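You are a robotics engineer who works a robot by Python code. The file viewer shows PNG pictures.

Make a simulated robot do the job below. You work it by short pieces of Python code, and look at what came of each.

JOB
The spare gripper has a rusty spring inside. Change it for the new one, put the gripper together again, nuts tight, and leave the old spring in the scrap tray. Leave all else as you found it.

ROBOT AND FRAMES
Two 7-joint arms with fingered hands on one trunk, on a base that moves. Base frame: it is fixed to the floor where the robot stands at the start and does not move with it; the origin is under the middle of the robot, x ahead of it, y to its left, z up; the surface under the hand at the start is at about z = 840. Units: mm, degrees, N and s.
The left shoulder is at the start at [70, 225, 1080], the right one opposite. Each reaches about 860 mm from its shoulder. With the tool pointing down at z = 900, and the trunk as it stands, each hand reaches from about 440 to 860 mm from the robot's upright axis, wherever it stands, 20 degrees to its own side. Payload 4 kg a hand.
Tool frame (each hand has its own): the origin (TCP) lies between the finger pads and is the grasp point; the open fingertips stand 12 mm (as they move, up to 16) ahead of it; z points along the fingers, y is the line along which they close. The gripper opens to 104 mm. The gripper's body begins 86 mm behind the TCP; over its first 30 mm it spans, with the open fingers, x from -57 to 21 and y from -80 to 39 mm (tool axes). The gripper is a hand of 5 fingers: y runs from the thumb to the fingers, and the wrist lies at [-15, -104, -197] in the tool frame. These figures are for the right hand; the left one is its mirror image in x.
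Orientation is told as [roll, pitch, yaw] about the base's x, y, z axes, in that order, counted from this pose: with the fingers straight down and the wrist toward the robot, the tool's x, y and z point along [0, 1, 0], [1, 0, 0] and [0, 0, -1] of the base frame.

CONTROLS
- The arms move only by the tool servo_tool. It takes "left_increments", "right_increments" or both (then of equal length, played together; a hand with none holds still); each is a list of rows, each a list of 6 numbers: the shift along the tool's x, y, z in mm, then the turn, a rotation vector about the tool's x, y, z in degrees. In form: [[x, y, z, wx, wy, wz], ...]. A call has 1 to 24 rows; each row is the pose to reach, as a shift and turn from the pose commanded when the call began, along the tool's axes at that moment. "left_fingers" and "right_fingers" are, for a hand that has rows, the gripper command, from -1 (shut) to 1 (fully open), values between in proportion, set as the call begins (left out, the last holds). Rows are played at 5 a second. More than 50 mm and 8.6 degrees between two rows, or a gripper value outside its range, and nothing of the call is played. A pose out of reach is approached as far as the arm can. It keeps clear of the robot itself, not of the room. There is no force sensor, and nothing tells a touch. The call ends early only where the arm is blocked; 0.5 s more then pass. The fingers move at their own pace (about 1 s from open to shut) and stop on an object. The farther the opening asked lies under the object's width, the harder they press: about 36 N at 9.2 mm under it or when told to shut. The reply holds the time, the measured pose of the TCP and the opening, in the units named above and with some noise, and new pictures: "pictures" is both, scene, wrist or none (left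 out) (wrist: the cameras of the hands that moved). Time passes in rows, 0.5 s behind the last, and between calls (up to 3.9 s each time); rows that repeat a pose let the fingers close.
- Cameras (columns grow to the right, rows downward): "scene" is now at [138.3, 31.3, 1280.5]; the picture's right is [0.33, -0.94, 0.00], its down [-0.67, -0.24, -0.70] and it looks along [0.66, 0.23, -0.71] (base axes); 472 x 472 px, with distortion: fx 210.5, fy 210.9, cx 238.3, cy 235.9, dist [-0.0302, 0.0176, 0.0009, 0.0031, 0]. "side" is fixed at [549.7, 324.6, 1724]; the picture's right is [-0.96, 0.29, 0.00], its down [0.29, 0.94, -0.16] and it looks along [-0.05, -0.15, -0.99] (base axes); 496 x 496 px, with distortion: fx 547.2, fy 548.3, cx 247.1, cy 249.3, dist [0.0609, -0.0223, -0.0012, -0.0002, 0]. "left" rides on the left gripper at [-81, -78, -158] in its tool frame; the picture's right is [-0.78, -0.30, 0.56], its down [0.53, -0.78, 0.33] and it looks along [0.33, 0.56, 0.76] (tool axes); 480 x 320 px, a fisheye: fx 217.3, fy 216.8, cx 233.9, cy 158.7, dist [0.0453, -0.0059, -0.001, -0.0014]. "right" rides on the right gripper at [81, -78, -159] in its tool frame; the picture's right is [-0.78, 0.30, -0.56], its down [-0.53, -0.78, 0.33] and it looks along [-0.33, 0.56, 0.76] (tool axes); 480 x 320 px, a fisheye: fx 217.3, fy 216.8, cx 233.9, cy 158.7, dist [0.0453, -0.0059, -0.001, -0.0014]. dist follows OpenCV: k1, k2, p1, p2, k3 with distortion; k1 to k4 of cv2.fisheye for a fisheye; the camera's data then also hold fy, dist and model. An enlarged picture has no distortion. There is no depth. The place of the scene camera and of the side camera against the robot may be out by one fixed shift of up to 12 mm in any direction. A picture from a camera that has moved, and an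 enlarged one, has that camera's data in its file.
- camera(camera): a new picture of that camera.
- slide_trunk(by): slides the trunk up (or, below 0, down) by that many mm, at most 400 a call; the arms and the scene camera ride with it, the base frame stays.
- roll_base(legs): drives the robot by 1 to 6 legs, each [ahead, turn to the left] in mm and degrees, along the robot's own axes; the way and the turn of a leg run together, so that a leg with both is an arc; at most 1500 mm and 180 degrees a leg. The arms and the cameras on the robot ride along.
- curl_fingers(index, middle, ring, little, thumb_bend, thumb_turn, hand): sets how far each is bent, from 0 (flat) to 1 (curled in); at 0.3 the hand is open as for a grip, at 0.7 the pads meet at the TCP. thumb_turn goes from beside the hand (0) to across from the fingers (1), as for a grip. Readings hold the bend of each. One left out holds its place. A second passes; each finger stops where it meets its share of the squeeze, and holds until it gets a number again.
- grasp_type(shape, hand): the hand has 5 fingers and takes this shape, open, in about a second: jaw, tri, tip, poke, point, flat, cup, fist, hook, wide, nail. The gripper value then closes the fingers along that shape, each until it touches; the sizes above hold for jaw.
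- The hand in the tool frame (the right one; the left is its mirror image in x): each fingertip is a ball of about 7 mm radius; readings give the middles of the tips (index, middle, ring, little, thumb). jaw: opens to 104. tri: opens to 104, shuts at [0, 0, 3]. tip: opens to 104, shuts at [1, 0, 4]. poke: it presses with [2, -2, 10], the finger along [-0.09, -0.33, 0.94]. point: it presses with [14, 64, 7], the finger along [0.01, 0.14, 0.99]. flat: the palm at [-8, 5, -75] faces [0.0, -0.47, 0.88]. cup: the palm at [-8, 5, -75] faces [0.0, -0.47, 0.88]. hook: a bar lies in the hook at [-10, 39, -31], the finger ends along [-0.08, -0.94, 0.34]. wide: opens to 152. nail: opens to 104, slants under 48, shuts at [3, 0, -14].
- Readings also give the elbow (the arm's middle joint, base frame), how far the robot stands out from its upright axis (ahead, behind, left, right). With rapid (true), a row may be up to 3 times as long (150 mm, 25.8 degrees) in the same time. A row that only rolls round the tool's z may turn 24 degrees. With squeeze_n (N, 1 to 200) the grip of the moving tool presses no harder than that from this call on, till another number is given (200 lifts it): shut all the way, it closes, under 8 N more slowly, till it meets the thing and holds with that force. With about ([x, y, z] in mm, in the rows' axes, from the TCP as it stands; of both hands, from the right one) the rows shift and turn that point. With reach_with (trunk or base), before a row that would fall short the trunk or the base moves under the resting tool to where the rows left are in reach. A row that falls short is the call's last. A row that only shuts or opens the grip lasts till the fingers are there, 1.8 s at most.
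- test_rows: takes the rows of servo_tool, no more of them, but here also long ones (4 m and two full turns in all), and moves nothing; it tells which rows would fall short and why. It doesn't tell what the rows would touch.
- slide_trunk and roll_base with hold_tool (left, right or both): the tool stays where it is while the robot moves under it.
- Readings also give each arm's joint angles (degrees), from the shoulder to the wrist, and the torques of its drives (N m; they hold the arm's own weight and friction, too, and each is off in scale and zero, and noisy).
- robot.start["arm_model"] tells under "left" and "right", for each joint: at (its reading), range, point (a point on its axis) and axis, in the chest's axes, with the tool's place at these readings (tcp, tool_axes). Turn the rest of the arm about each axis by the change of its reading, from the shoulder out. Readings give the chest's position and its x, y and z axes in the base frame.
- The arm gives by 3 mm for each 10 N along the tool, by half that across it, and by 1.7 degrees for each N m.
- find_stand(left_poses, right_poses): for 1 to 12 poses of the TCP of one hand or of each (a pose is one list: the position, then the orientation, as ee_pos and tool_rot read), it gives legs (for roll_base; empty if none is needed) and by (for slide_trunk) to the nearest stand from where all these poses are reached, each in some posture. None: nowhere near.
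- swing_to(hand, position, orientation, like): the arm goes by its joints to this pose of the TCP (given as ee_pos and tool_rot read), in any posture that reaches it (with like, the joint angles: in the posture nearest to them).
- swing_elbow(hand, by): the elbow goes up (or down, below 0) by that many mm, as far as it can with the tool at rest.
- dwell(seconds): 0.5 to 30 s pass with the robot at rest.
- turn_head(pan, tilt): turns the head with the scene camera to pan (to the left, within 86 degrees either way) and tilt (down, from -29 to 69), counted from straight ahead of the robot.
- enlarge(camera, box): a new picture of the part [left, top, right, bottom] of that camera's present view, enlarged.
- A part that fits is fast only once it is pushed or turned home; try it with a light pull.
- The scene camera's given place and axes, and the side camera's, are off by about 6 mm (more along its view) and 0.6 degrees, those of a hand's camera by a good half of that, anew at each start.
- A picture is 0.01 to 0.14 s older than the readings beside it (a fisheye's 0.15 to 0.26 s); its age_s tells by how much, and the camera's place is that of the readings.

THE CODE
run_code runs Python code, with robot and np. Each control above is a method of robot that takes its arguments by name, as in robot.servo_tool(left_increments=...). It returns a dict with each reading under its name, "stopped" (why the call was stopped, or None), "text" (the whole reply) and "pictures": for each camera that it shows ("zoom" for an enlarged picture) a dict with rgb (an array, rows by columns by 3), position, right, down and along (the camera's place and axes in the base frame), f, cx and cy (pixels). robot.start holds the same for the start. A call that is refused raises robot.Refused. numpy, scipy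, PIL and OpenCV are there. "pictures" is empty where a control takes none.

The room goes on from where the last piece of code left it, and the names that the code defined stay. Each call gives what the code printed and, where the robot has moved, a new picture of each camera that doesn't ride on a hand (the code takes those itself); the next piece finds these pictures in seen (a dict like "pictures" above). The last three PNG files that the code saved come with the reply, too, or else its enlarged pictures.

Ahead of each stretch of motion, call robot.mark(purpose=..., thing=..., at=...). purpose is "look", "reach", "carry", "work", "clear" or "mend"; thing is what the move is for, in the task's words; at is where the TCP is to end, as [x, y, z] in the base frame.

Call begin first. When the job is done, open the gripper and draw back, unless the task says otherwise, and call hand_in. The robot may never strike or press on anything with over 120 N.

Request:
begin()

```text
The code runs in /workdir/runs/start0.
time_s: 0.0
left_ee_pos: [334.1, 420.9, 1126.9]
left_tool_rot: [0.0, 0.0, 0.0]
left_grip_width: 103.4
left_shape: jaw
left_bend: [0.3, 0.3, 0.3, 0.3, 0.3, 0.97]
left_fingertips: [[-6.6, 58.2, 3.2], [10.9, 59.6, 4.4], [27.9, 59.8, -0.2], [42.9, 57.4, -19.8], [-0.5, -58.7, 1.8]]
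left_joint angles: [53.3, 115.7, -14.5, 119.0, 113.3, -81.2, 20.2]
left_joint torques: [1.37, 6.86, 5.65, -3.8, -0.24, 0.83, 0.06]
left_elbow: [-30.7, 525.8, 1179.5]
right_ee_pos: [434.4, 78.9, 1083.3]
right_tool_rot: [0.0, 0.0, -0.1]
right_grip_width: 103.5
right_shape: jaw
right_bend: [0.3, 0.3, 0.3, 0.3, 0.3, 0.97]
right_fingertips: [[5.9, 57.9, 2.7], [-11.2, 58.5, 3.3], [-28.2, 58.7, 0.4], [-42.9, 57.4, -19.3], [0.3, -58.4, 2.6]]
right_joint angles: [115.8, 5.9, -78.1, 101.2, -99.0, 102.5, -86.8]
right_joint torques: [13.26, 3.26, 6.15, -4.89, -0.66, 0.18, 0.04]
right_elbow: [362.7, -238.2, 1228.9]
trunk travel left (down, up): [-575.0, 365.0]
robot x, y, heading: [-4.2, -2.4, 0.4]
stands out: [510.0, 270.0, 600.0, 308.0]
chest position: [-0.2, 0.4, 1081.1]
chest axes: [[1.0, 0.0, -0.0001], [0.0, 1.0, -0.0002], [0.0001, 0.0002, 1.0]]
head pan, tilt: [19.4, 45.5]
at 0 s; pictures: scene, side
```

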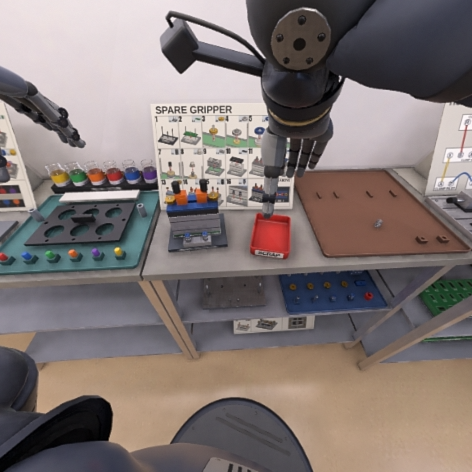

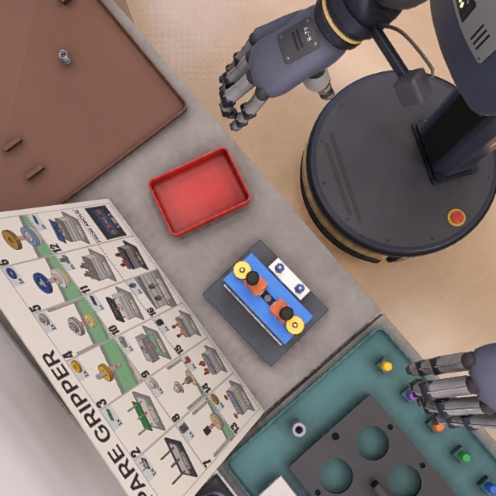

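```python
from PIL import Image
import cv2, json
def save(p,name):
    Image.fromarray(np.asarray(p['rgb']).astype(np.uint8)).save(name)
print(robot.start.keys())
print(robot.start['arm_model'])
r=robot.enlarge(camera='scene',box=[145,95,300,215]); save(r['pictures']['zoom'],'a.png'); print(r['pictures']['zoom']['rgb'].shape)
r=robot.enlarge(camera='side',box=[195,230,335,370]); save(r['pictures']['zoom'],'b.png')
r=robot.enlarge(camera='scene',box=[155,175,235,255]); save(r['pictures']['zoom'],'c.png')
print({k:v for k,v in r['pictures']['zoom'].items() if k!='rgb'})
```

```text
dict_keys(['stopped', 'text', 'time_s', 'left_ee_pos', 'left_tool_rot', 'left_grip_width', 'left_shape', 'left_bend', 'left_fingertips', 'left_joint angles', 'left_joint torques', 'left_elbow', 'right_ee_pos', 'right_tool_rot', 'right_grip_width', 'right_shape', 'right_bend', 'right_fingertips', 'right_joint angles', 'right_joint torques', 'right_elbow', 'trunk travel left (down, up)', 'robot x, y, heading', 'stands out', 'chest position', 'chest axes', 'head pan, tilt', 'pictures', 'arm_model'])
{'left': {'at': [53.3, 115.69, -14.46, 118.96, 113.26, -81.21, 20.23], 'range': [[-66.0, 170.0], [-23.0, 147.0], [-147.0, 147.0], [2.0, 144.0], [-164.0, 164.0], [-115.0, 115.0], [-172.0, 172.0]], 'point': [[69.9, 154.8, 0.1], [69.9, 224.8, 0.1], [35.5, 314.0, 25.8], [-29.6, 524.3, 98.5], [54.2, 507.2, 152.5], [229.7, 435.2, 244.5], [262.8, 435.2, 200.6]], 'axis': [[0.0, -1.0, -0.0002], [0.5976, -0.0002, 0.8018], [0.3476, -0.9011, -0.2592], [0.5505, 0.4199, -0.7216], [-0.8324, 0.3418, -0.4361], [-0.2757, -0.9382, -0.2091], [-0.6022, -0.0009, 0.7983]], 'slides': [False, False, False, False, False, False, False], 'tcp': [334.2, 420.4, 47.3], 'tool_axes': [[-0.0003, 1.0, 0.0009], [1.0, 0.0003, 0.0005], [0.0005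, 0.0009, -1.0]]}, 'right': {'at': [115.82, 5.94, -78.09, 101.24, -99.04, 102.53, -86.83], 'range': [[-66.0, 170.0], [-23.0, 147.0], [-147.0, 147.0], [2.0, 144.0], [-164.0, 164.0], [-115.0, 115.0], [-172.0, 172.0]], 'point': [[69.9, -155.2, 0.0], [69.9, -225.2, 0.0], [158.5, -235.5, 42.9], [365.3, -239.9, 147.6], [365.7, -141.5, 171.0], [329.1, 64.0, 200.8], [362.2, 64.0, 156.8]], 'axis': [[0.0, -1.0, -0.0002], [0.4357, 0.0002, -0.9001], [0.8953, -0.1035, 0.4333], [-0.4455, -0.2054, 0.8714], [-0.1734, 0.9747, 0.1411], [-0.7974, -0.0549, -0.601], [0.6019, 0.0001, -0.7986]], 'slides': [False, False, False, False, False, False, False], 'tcp': [433.6, 79.0, 3.5], 'tool_axes': [[0.0003, 1.0, 0.0004], [1.0, -0.0003, 0.0001], [0.0001, 0.0004, -1.0]]}}
(472, 472, 3)
{'position': array([ 138.3,   31.3, 1280.5]), 'right': array([ 3.323e-01, -9.432e-01,  2.000e-04]), 'down': array([-0.6728, -0.2371, -0.7008]), 'along': array([ 0.661 ,  0.2328, -0.7133]), 'f': 1226.9, 'cx': 491.1, 'cy': 358.9, 'age_s': 0.052}
at 0 s; pictures: a.png, b.png, c.png
```

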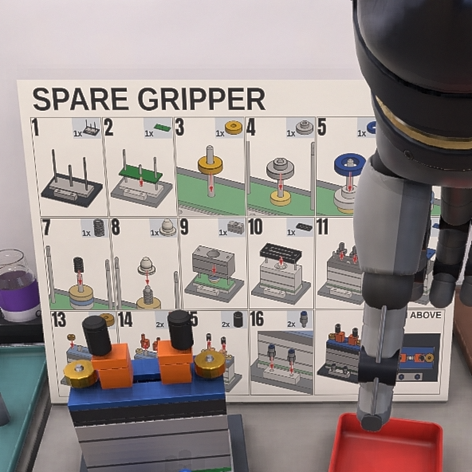

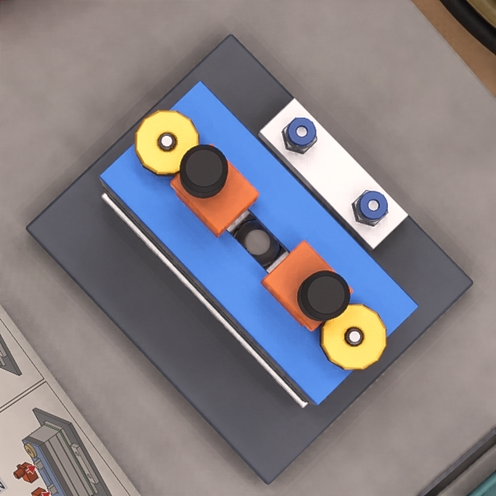

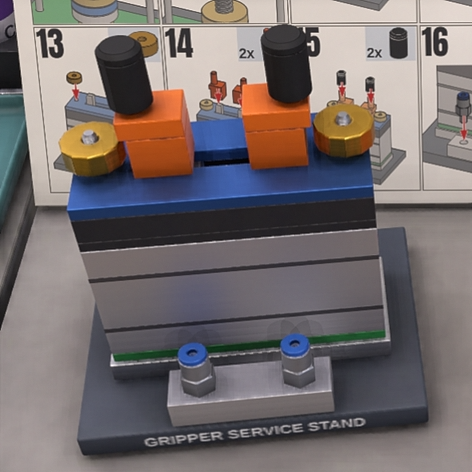

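```python
def zoom(cam,box,name=None,rot=0,scale=1):
    r=robot.enlarge(camera=cam,box=box); p=r['pictures']['zoom']
    im=Image.fromarray(np.asarray(p['rgb']).astype(np.uint8))
    if scale!=1: im=im.resize((int(im.width*scale),int(im.height*scale)),Image.LANCZOS)
    if rot: im=im.rotate(rot,resample=Image.BICUBIC,expand=True)
    if name: im.save(name)
    return p
# tile the board from side camera
def mosaic(cam,box,step=80,S=6):
    x0,y0,x1,y1=box
    W=int((x1-x0)*S);H=int((y1-y0)*S)
    out=Image.new('RGB',(W,H))
    for x in range(x0,x1,step):
        for y in range(y0,y1,step):
            xx=min(x,x1-step);yy=min(y,y1-step)
            p=zoom(cam,[xx,yy,xx+step,yy+step])
            im=Image.fromarray(np.asarray(p['rgb']).astype(np.uint8)).resize((step*S,step*S),Image.LANCZOS)
            out.paste(im,((xx-x0)*S,(yy-y0)*S))
    return out
m=mosaic('side',[0,190,272,496])
m.rotate(-125,resample=Image.BICUBIC,expand=True).save('a.png')
m2=mosaic('scene',[148,100,298,215],step=75,S=7)
m2.save('b.png')
```

```text
at 0 s; pictures: b.png
```

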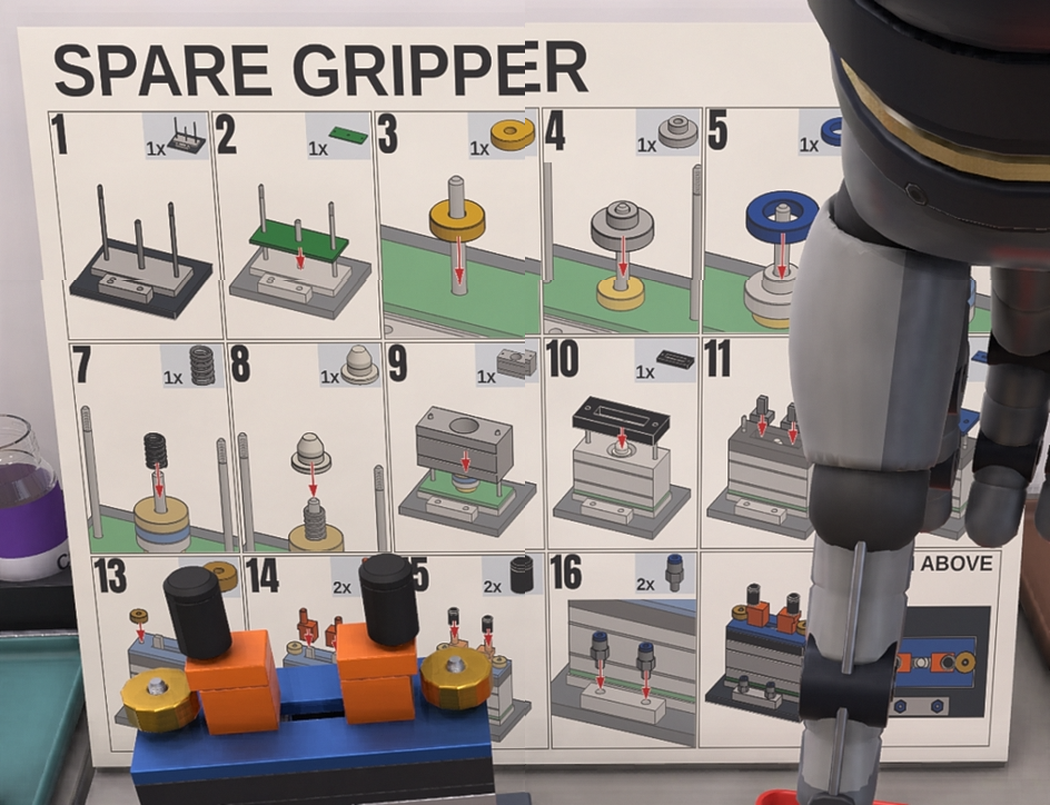

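View /workdir/runs/start0/a.png

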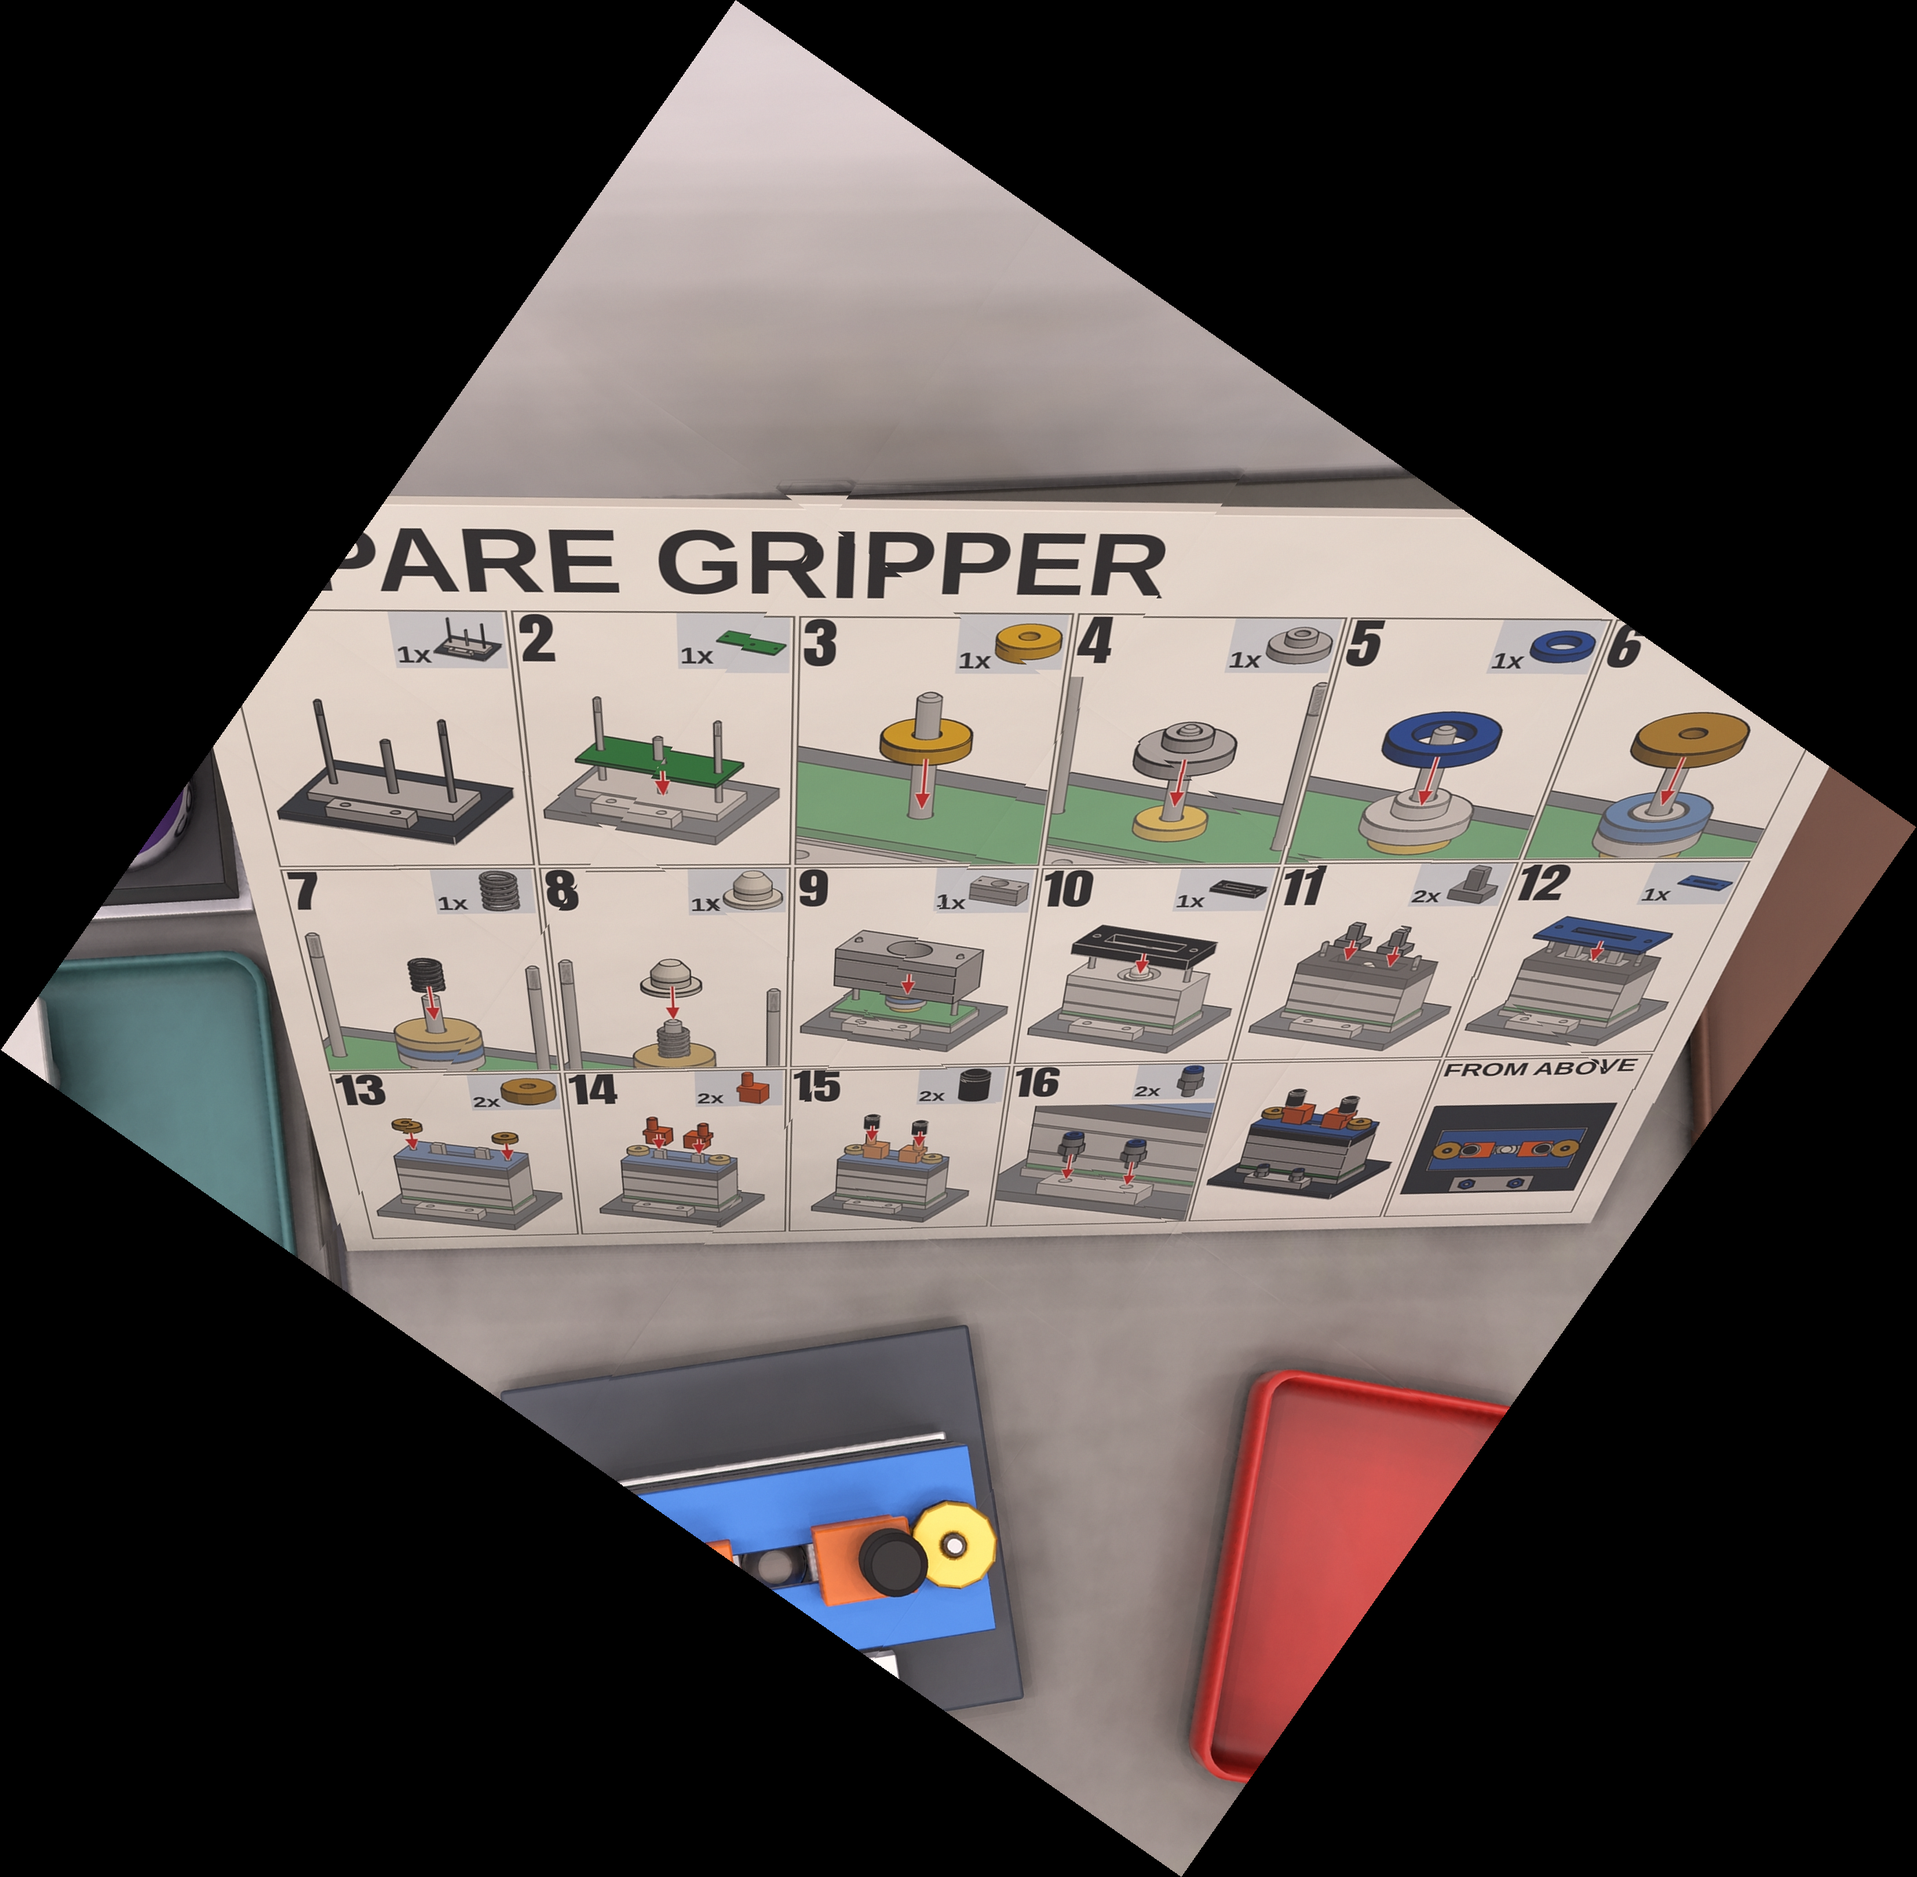

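```python
zoom('scene',[290,155,472,270],'a.png',scale=2)
zoom('side',[0,0,200,200],'b.png',scale=2)
zoom('side',[40,30,90,80],'c.png')
```

```text
at 0 s; pictures: a.png, b.png, c.png
```

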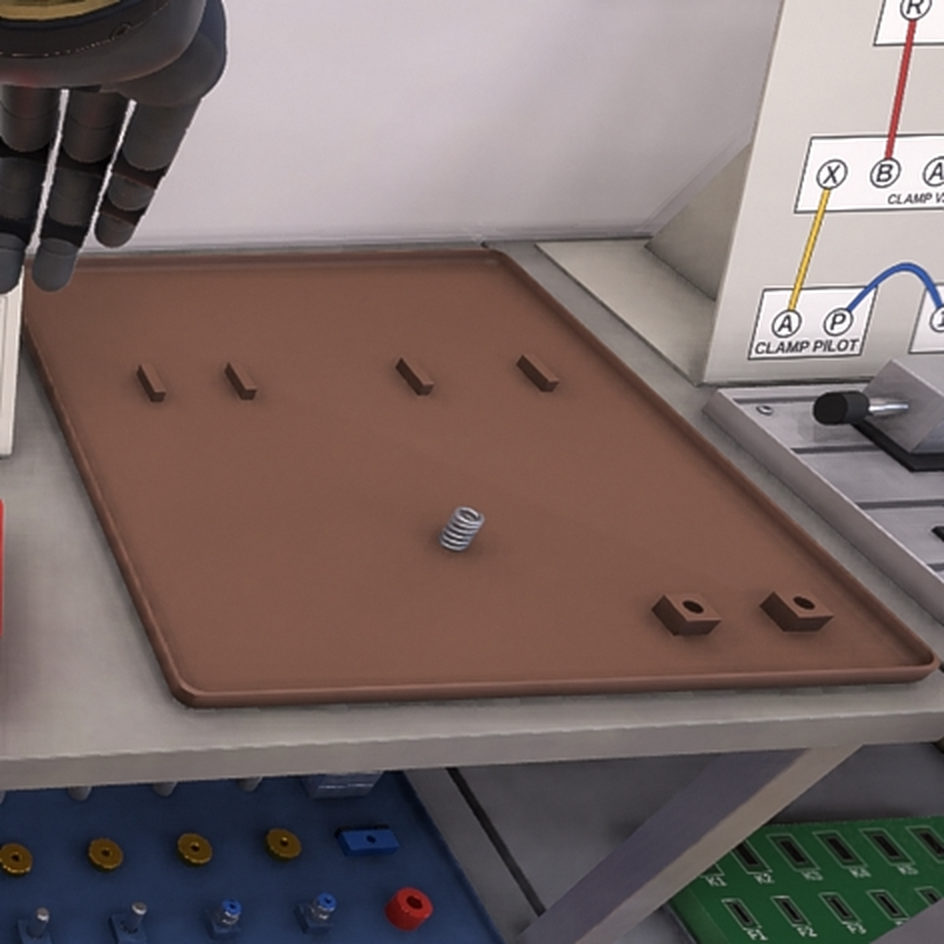

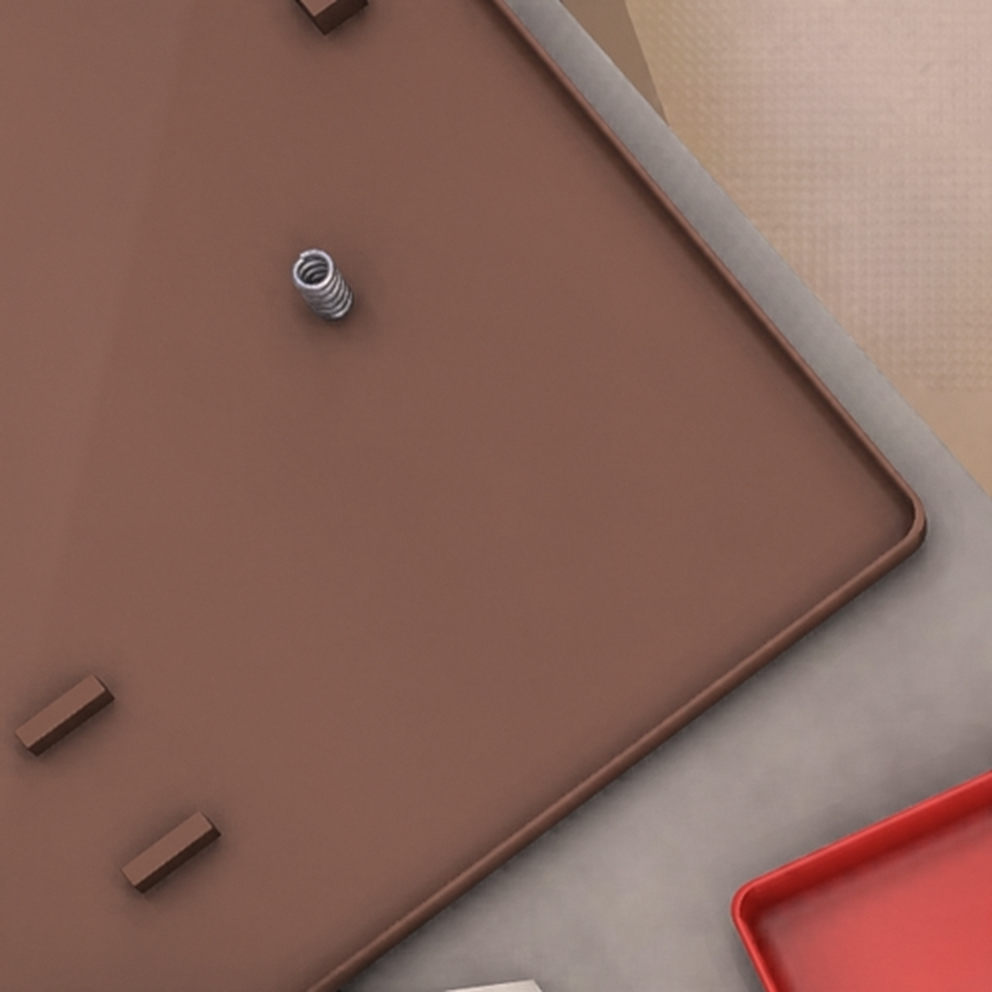

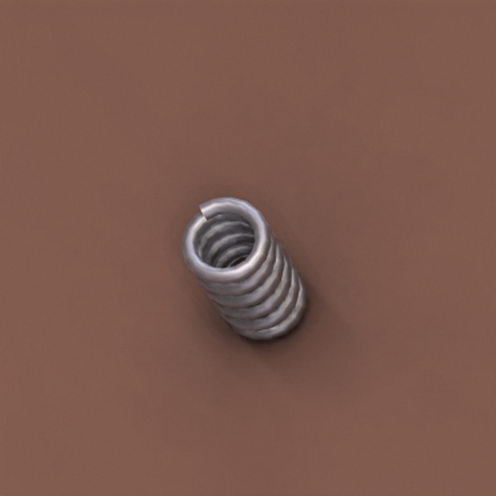

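```python
def ray(p,u,v):
    # for zoom pictures (pinhole)
    d=np.array(p['along'])+ (u-p['cx'])/p['f']*np.array(p['right'])+(v-p['cy'])/p.get('fy',p['f'])*np.array(p['down'])
    return np.array(p['position'],float), d/np.linalg.norm(d)
def onz(p,u,v,z):
    o,d=ray(p,u,v); return o+d*(z-o[2])/d[2]
def proj(p,X):
    X=np.atleast_2d(np.array(X,float))-np.array(p['position'])
    M=np.linalg.inv(np.array([p['right'],p['down'],p['along']]).T)
    c=X@M.T
    return np.c_[p['cx']+p['f']*c[:,0]/c[:,2],p['cy']+p.get('fy',p['f'])*c[:,1]/c[:,2]]
def tri(*obs):
    A=np.zeros((3,3));b=np.zeros(3)
    rs=[ray(*o) for o in obs]
    for o,d in rs:
        P=np.eye(3)-np.outer(d,d);A+=P;b+=P@o
    X=np.linalg.solve(A,b)
    return X,[np.linalg.norm(np.cross(X-o,d)) for o,d in rs]
def grid(ims,name,cols=3):
    w=max(i.width for i in ims);h=max(i.height for i in ims)
    rows=(len(ims)+cols-1)//cols
    o=Image.new('RGB',(w*cols,h*rows))
    for k,i in enumerate(ims): o.paste(i,((k%cols)*w,(k//cols)*h))
    o.save(name)
def toim(p): return Image.fromarray(np.asarray(p['rgb']).astype(np.uint8))
cs=[(160,382),(152,345),(122,303),(97,264),(67,228),(213,397),(186,360),(160,327),(130,258)]
ims=[]
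for c in [(180,408),(155,343),(122,303),(97,265),(68,229),(212,362),(187,325),(158,289),(130,253)]:
    ims.append(toim(zoom('side',[c[0]-30,c[1]-30,c[0]+30,c[1]+30])).rotate(-125,resample=Image.BICUBIC))
grid(ims,'a.png')
```

```text
at 0 s; pictures: a.png
```

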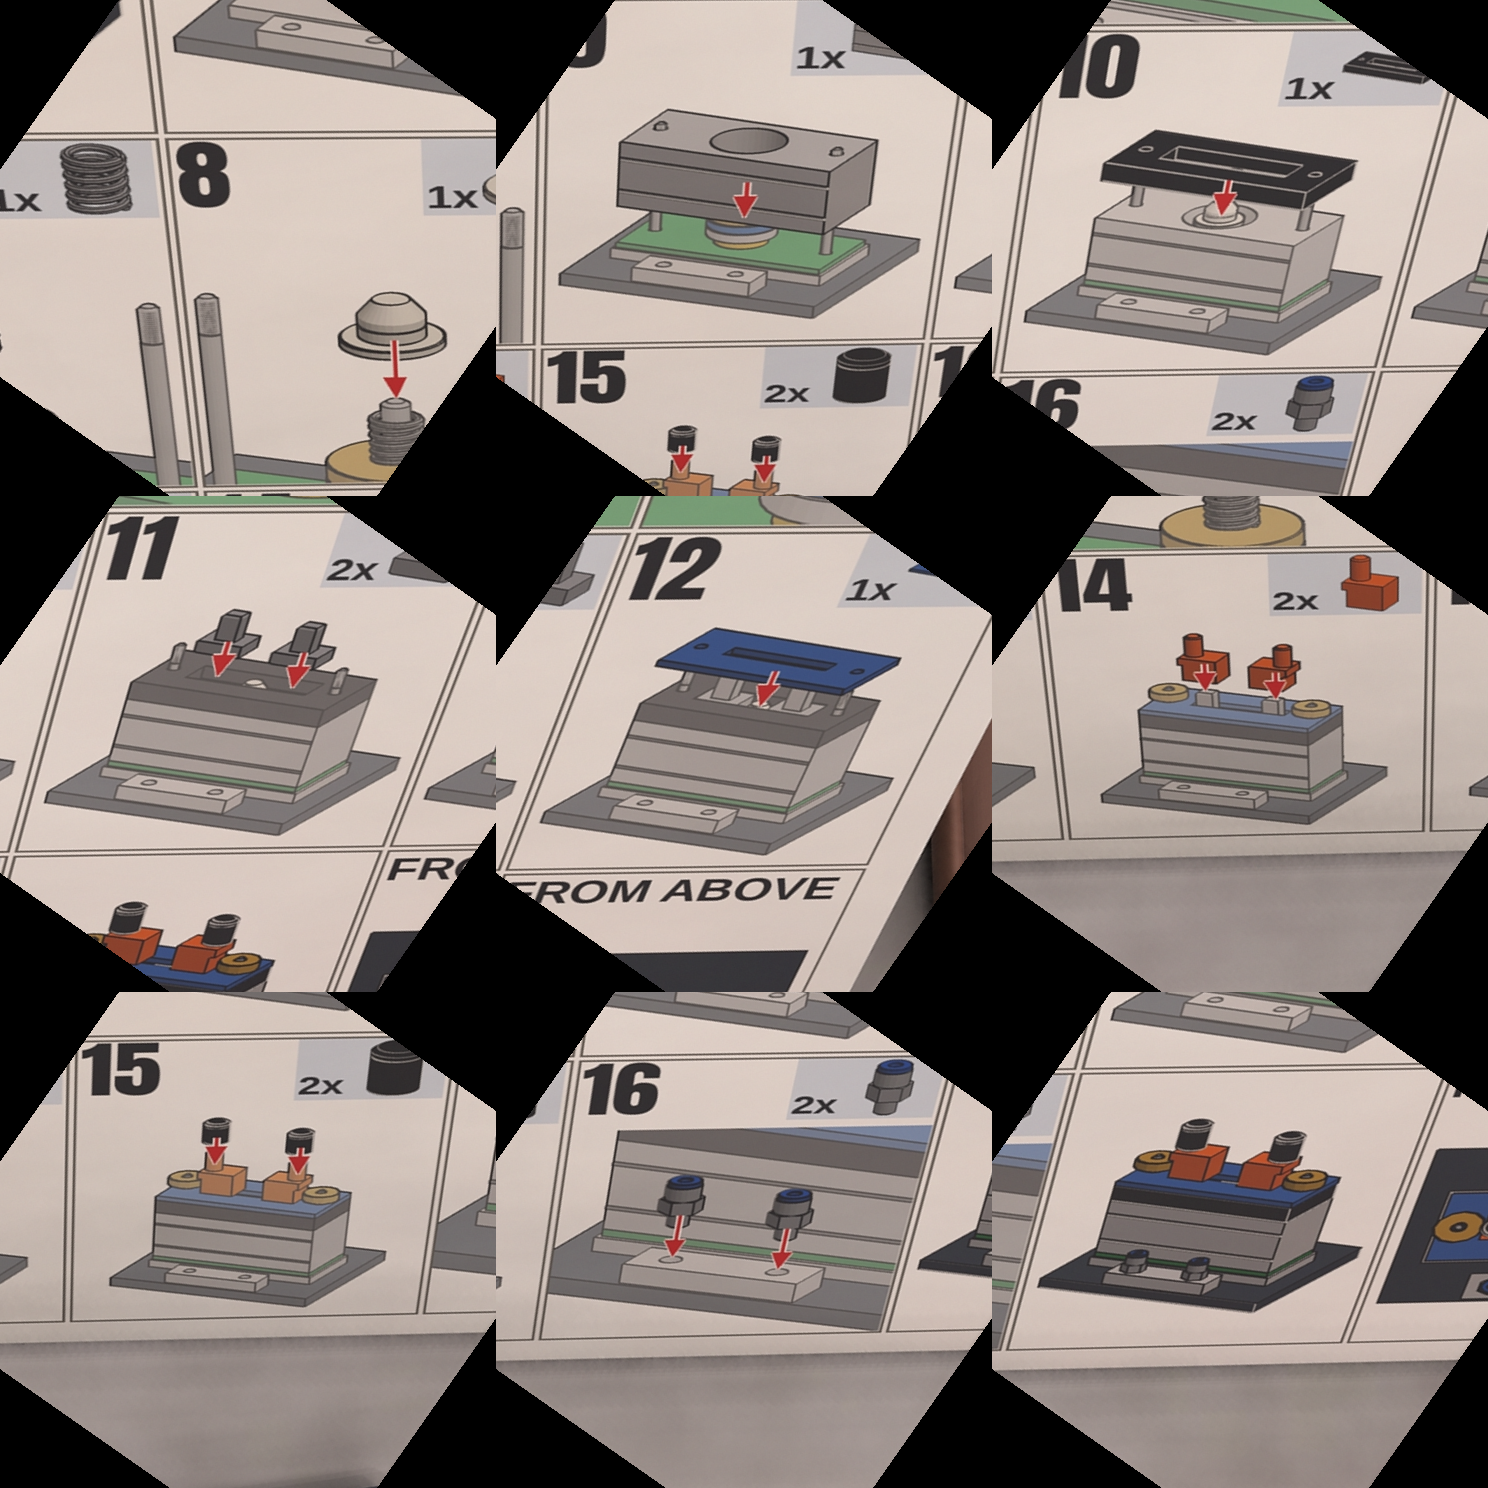

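```python
S1=zoom('side',[215,245,320,350],'a.png',scale=2.5)
C1=zoom('scene',[160,176,232,248],'b.png',scale=2.5)
L0=robot.camera(camera='left')['pictures']['left']; R0=robot.camera(camera='right')['pictures']['right']
print({k:v for k,v in R0.items() if k!='rgb'})
grid([toim(L0),toim(R0)],'c.png',2)
print({k:v for k,v in S1.items() if k!='rgb'})
```

```text
{'position': array([ 355.3,  160.7, 1243.2]), 'right': array([ 0.2959, -0.7757,  0.5574]), 'down': array([-0.7775, -0.5347, -0.3312]), 'along': array([ 0.5549, -0.3354, -0.7612]), 'f': 217.3, 'cx': 233.9, 'cy': 158.7, 'fy': 216.8, 'dist': array([ 0.0453, -0.0059, -0.001 , -0.0014]), 'model': 'fisheye', 'age_s': 0.228}
{'position': array([ 549.7,  324.6, 1724. ]), 'right': array([-0.9566,  0.2914,  0.    ]), 'down': array([ 0.2878,  0.9446, -0.1579]), 'along': array([-0.046 , -0.151 , -0.9875]), 'f': 2586.8, 'cx': 151.6, 'cy': 20.8, 'age_s': 0.045}
at 0 s; pictures: a.png, b.png, c.png
```

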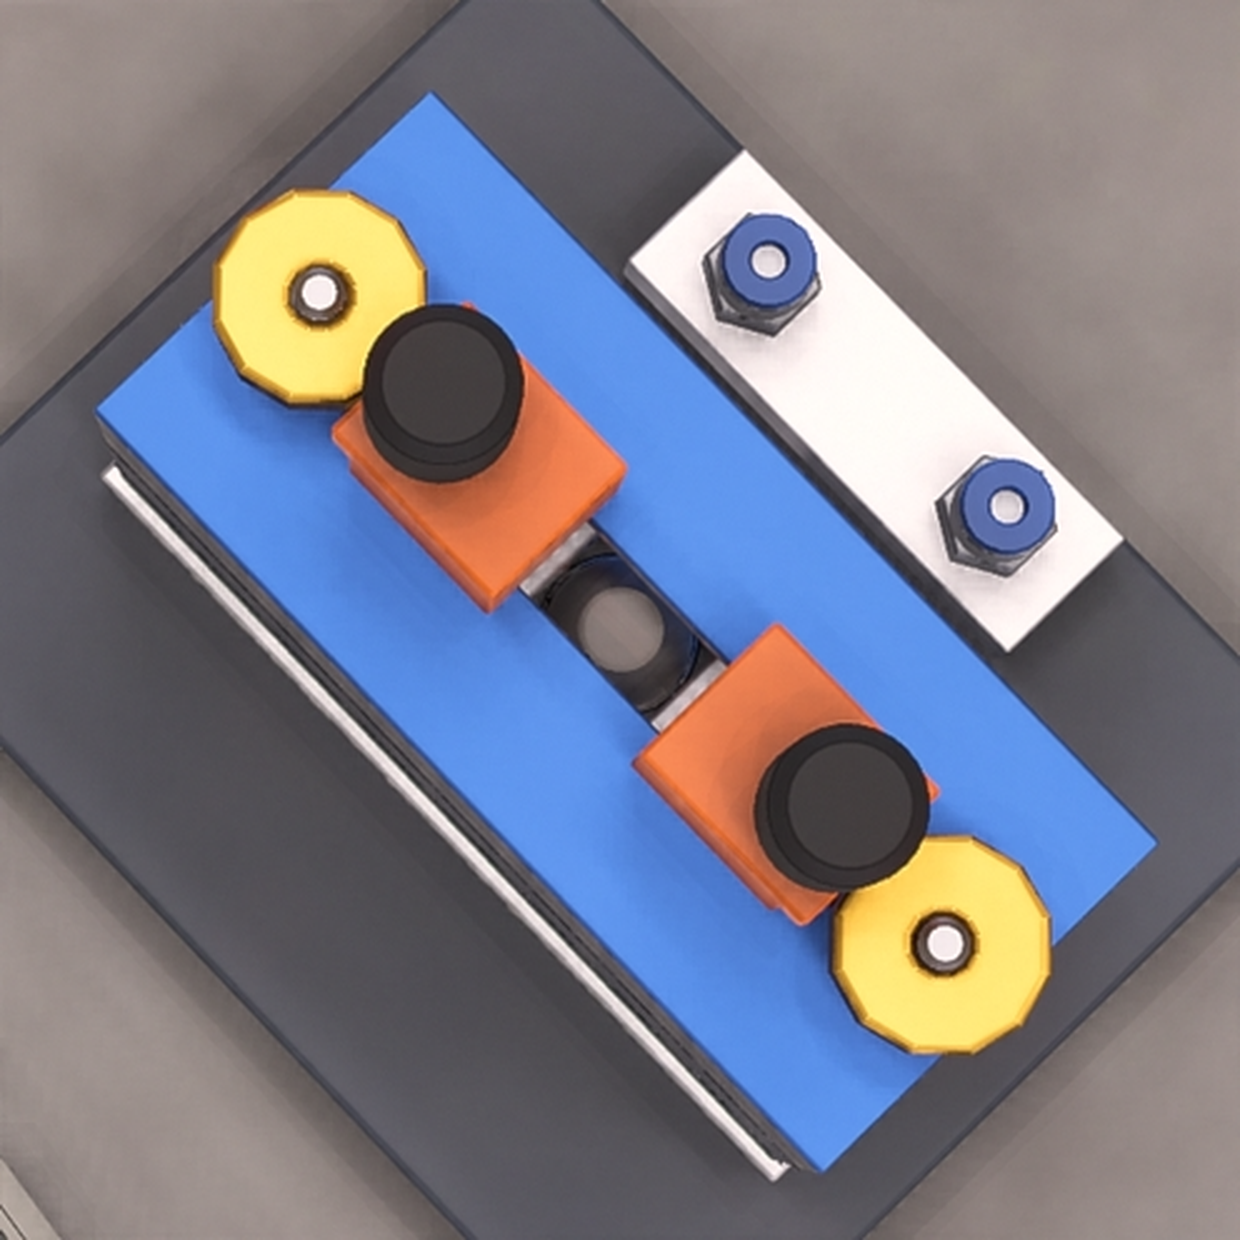

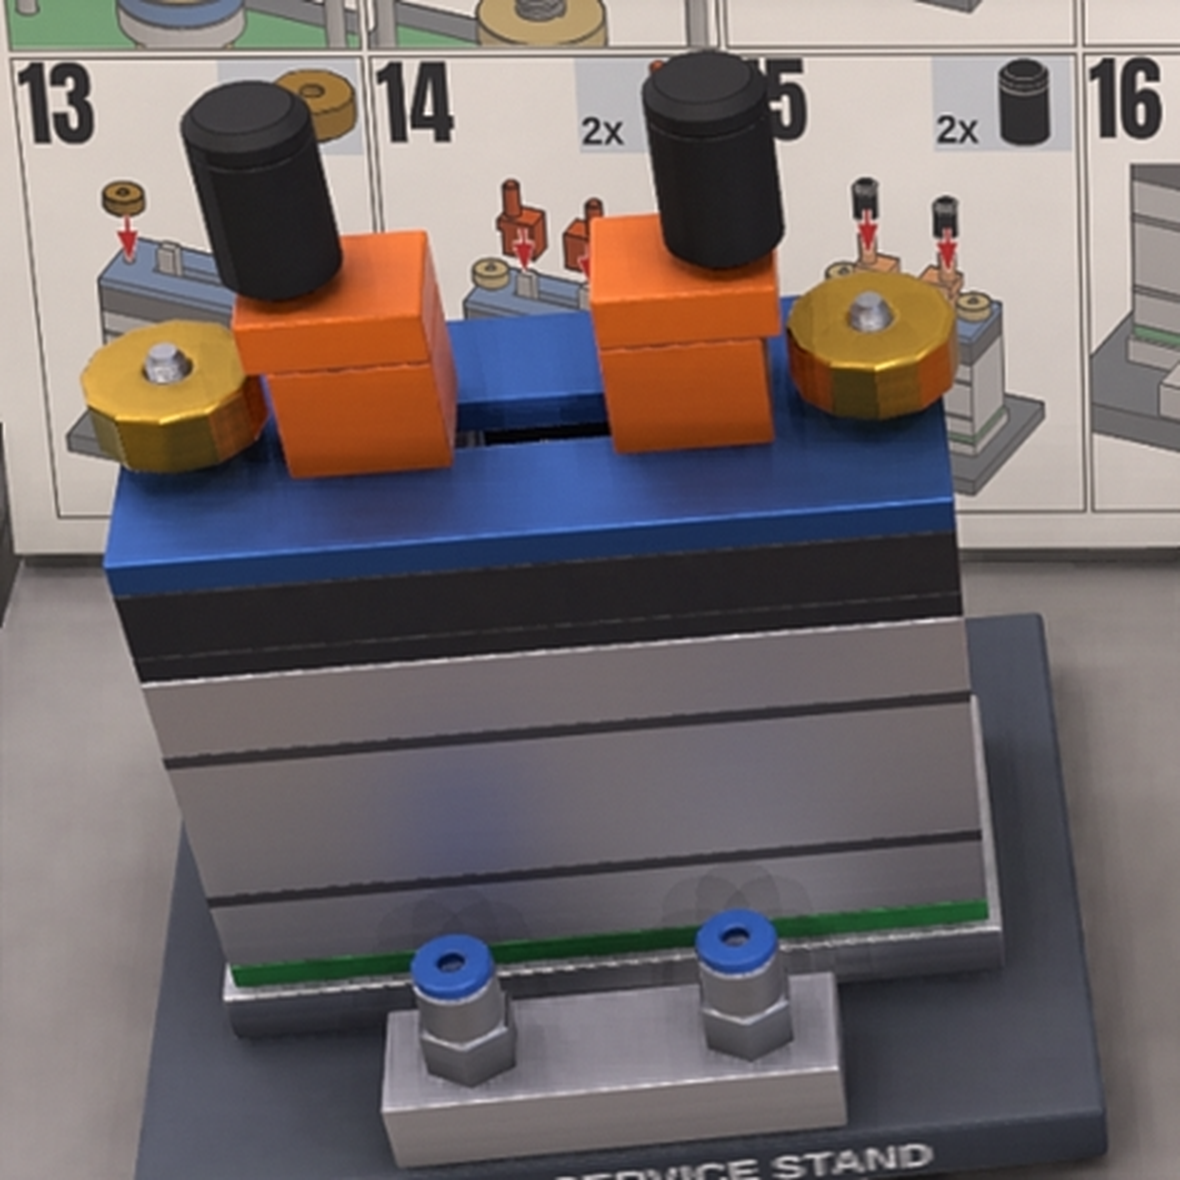

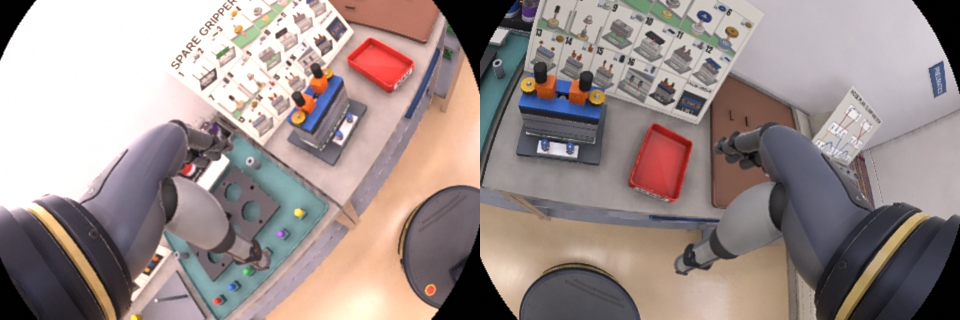

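```python
L1=zoom('left',[275,55,375,170],'a.png',scale=3)
R1=zoom('right',[28,55,138,170],'b.png',scale=3)
for p in (L1,R1): print(p['rgb'].shape,{k:v for k,v in p.items() if k!='rgb'})
```

```text
(480, 480, 3) {'position': array([ 255.3,  340.4, 1285.2]), 'right': array([-0.2949, -0.7768, -0.5564]), 'down': array([-0.7771,  0.5338, -0.3334]), 'along': array([ 0.556 ,  0.3341, -0.7611]), 'f': 734.3, 'cx': -126.8, 'cy': 436.2, 'age_s': 0.228}
(480, 480, 3) {'position': array([ 355.3,  160.7, 1243.2]), 'right': array([ 0.2959, -0.7757,  0.5574]), 'down': array([-0.7775, -0.5347, -0.3312]), 'along': array([ 0.5549, -0.3354, -0.7612]), 'f': 483.0, 'cx': 705.9, 'cy': 400.6, 'age_s': 0.228}
at 0 s; pictures: a.png, b.png
```

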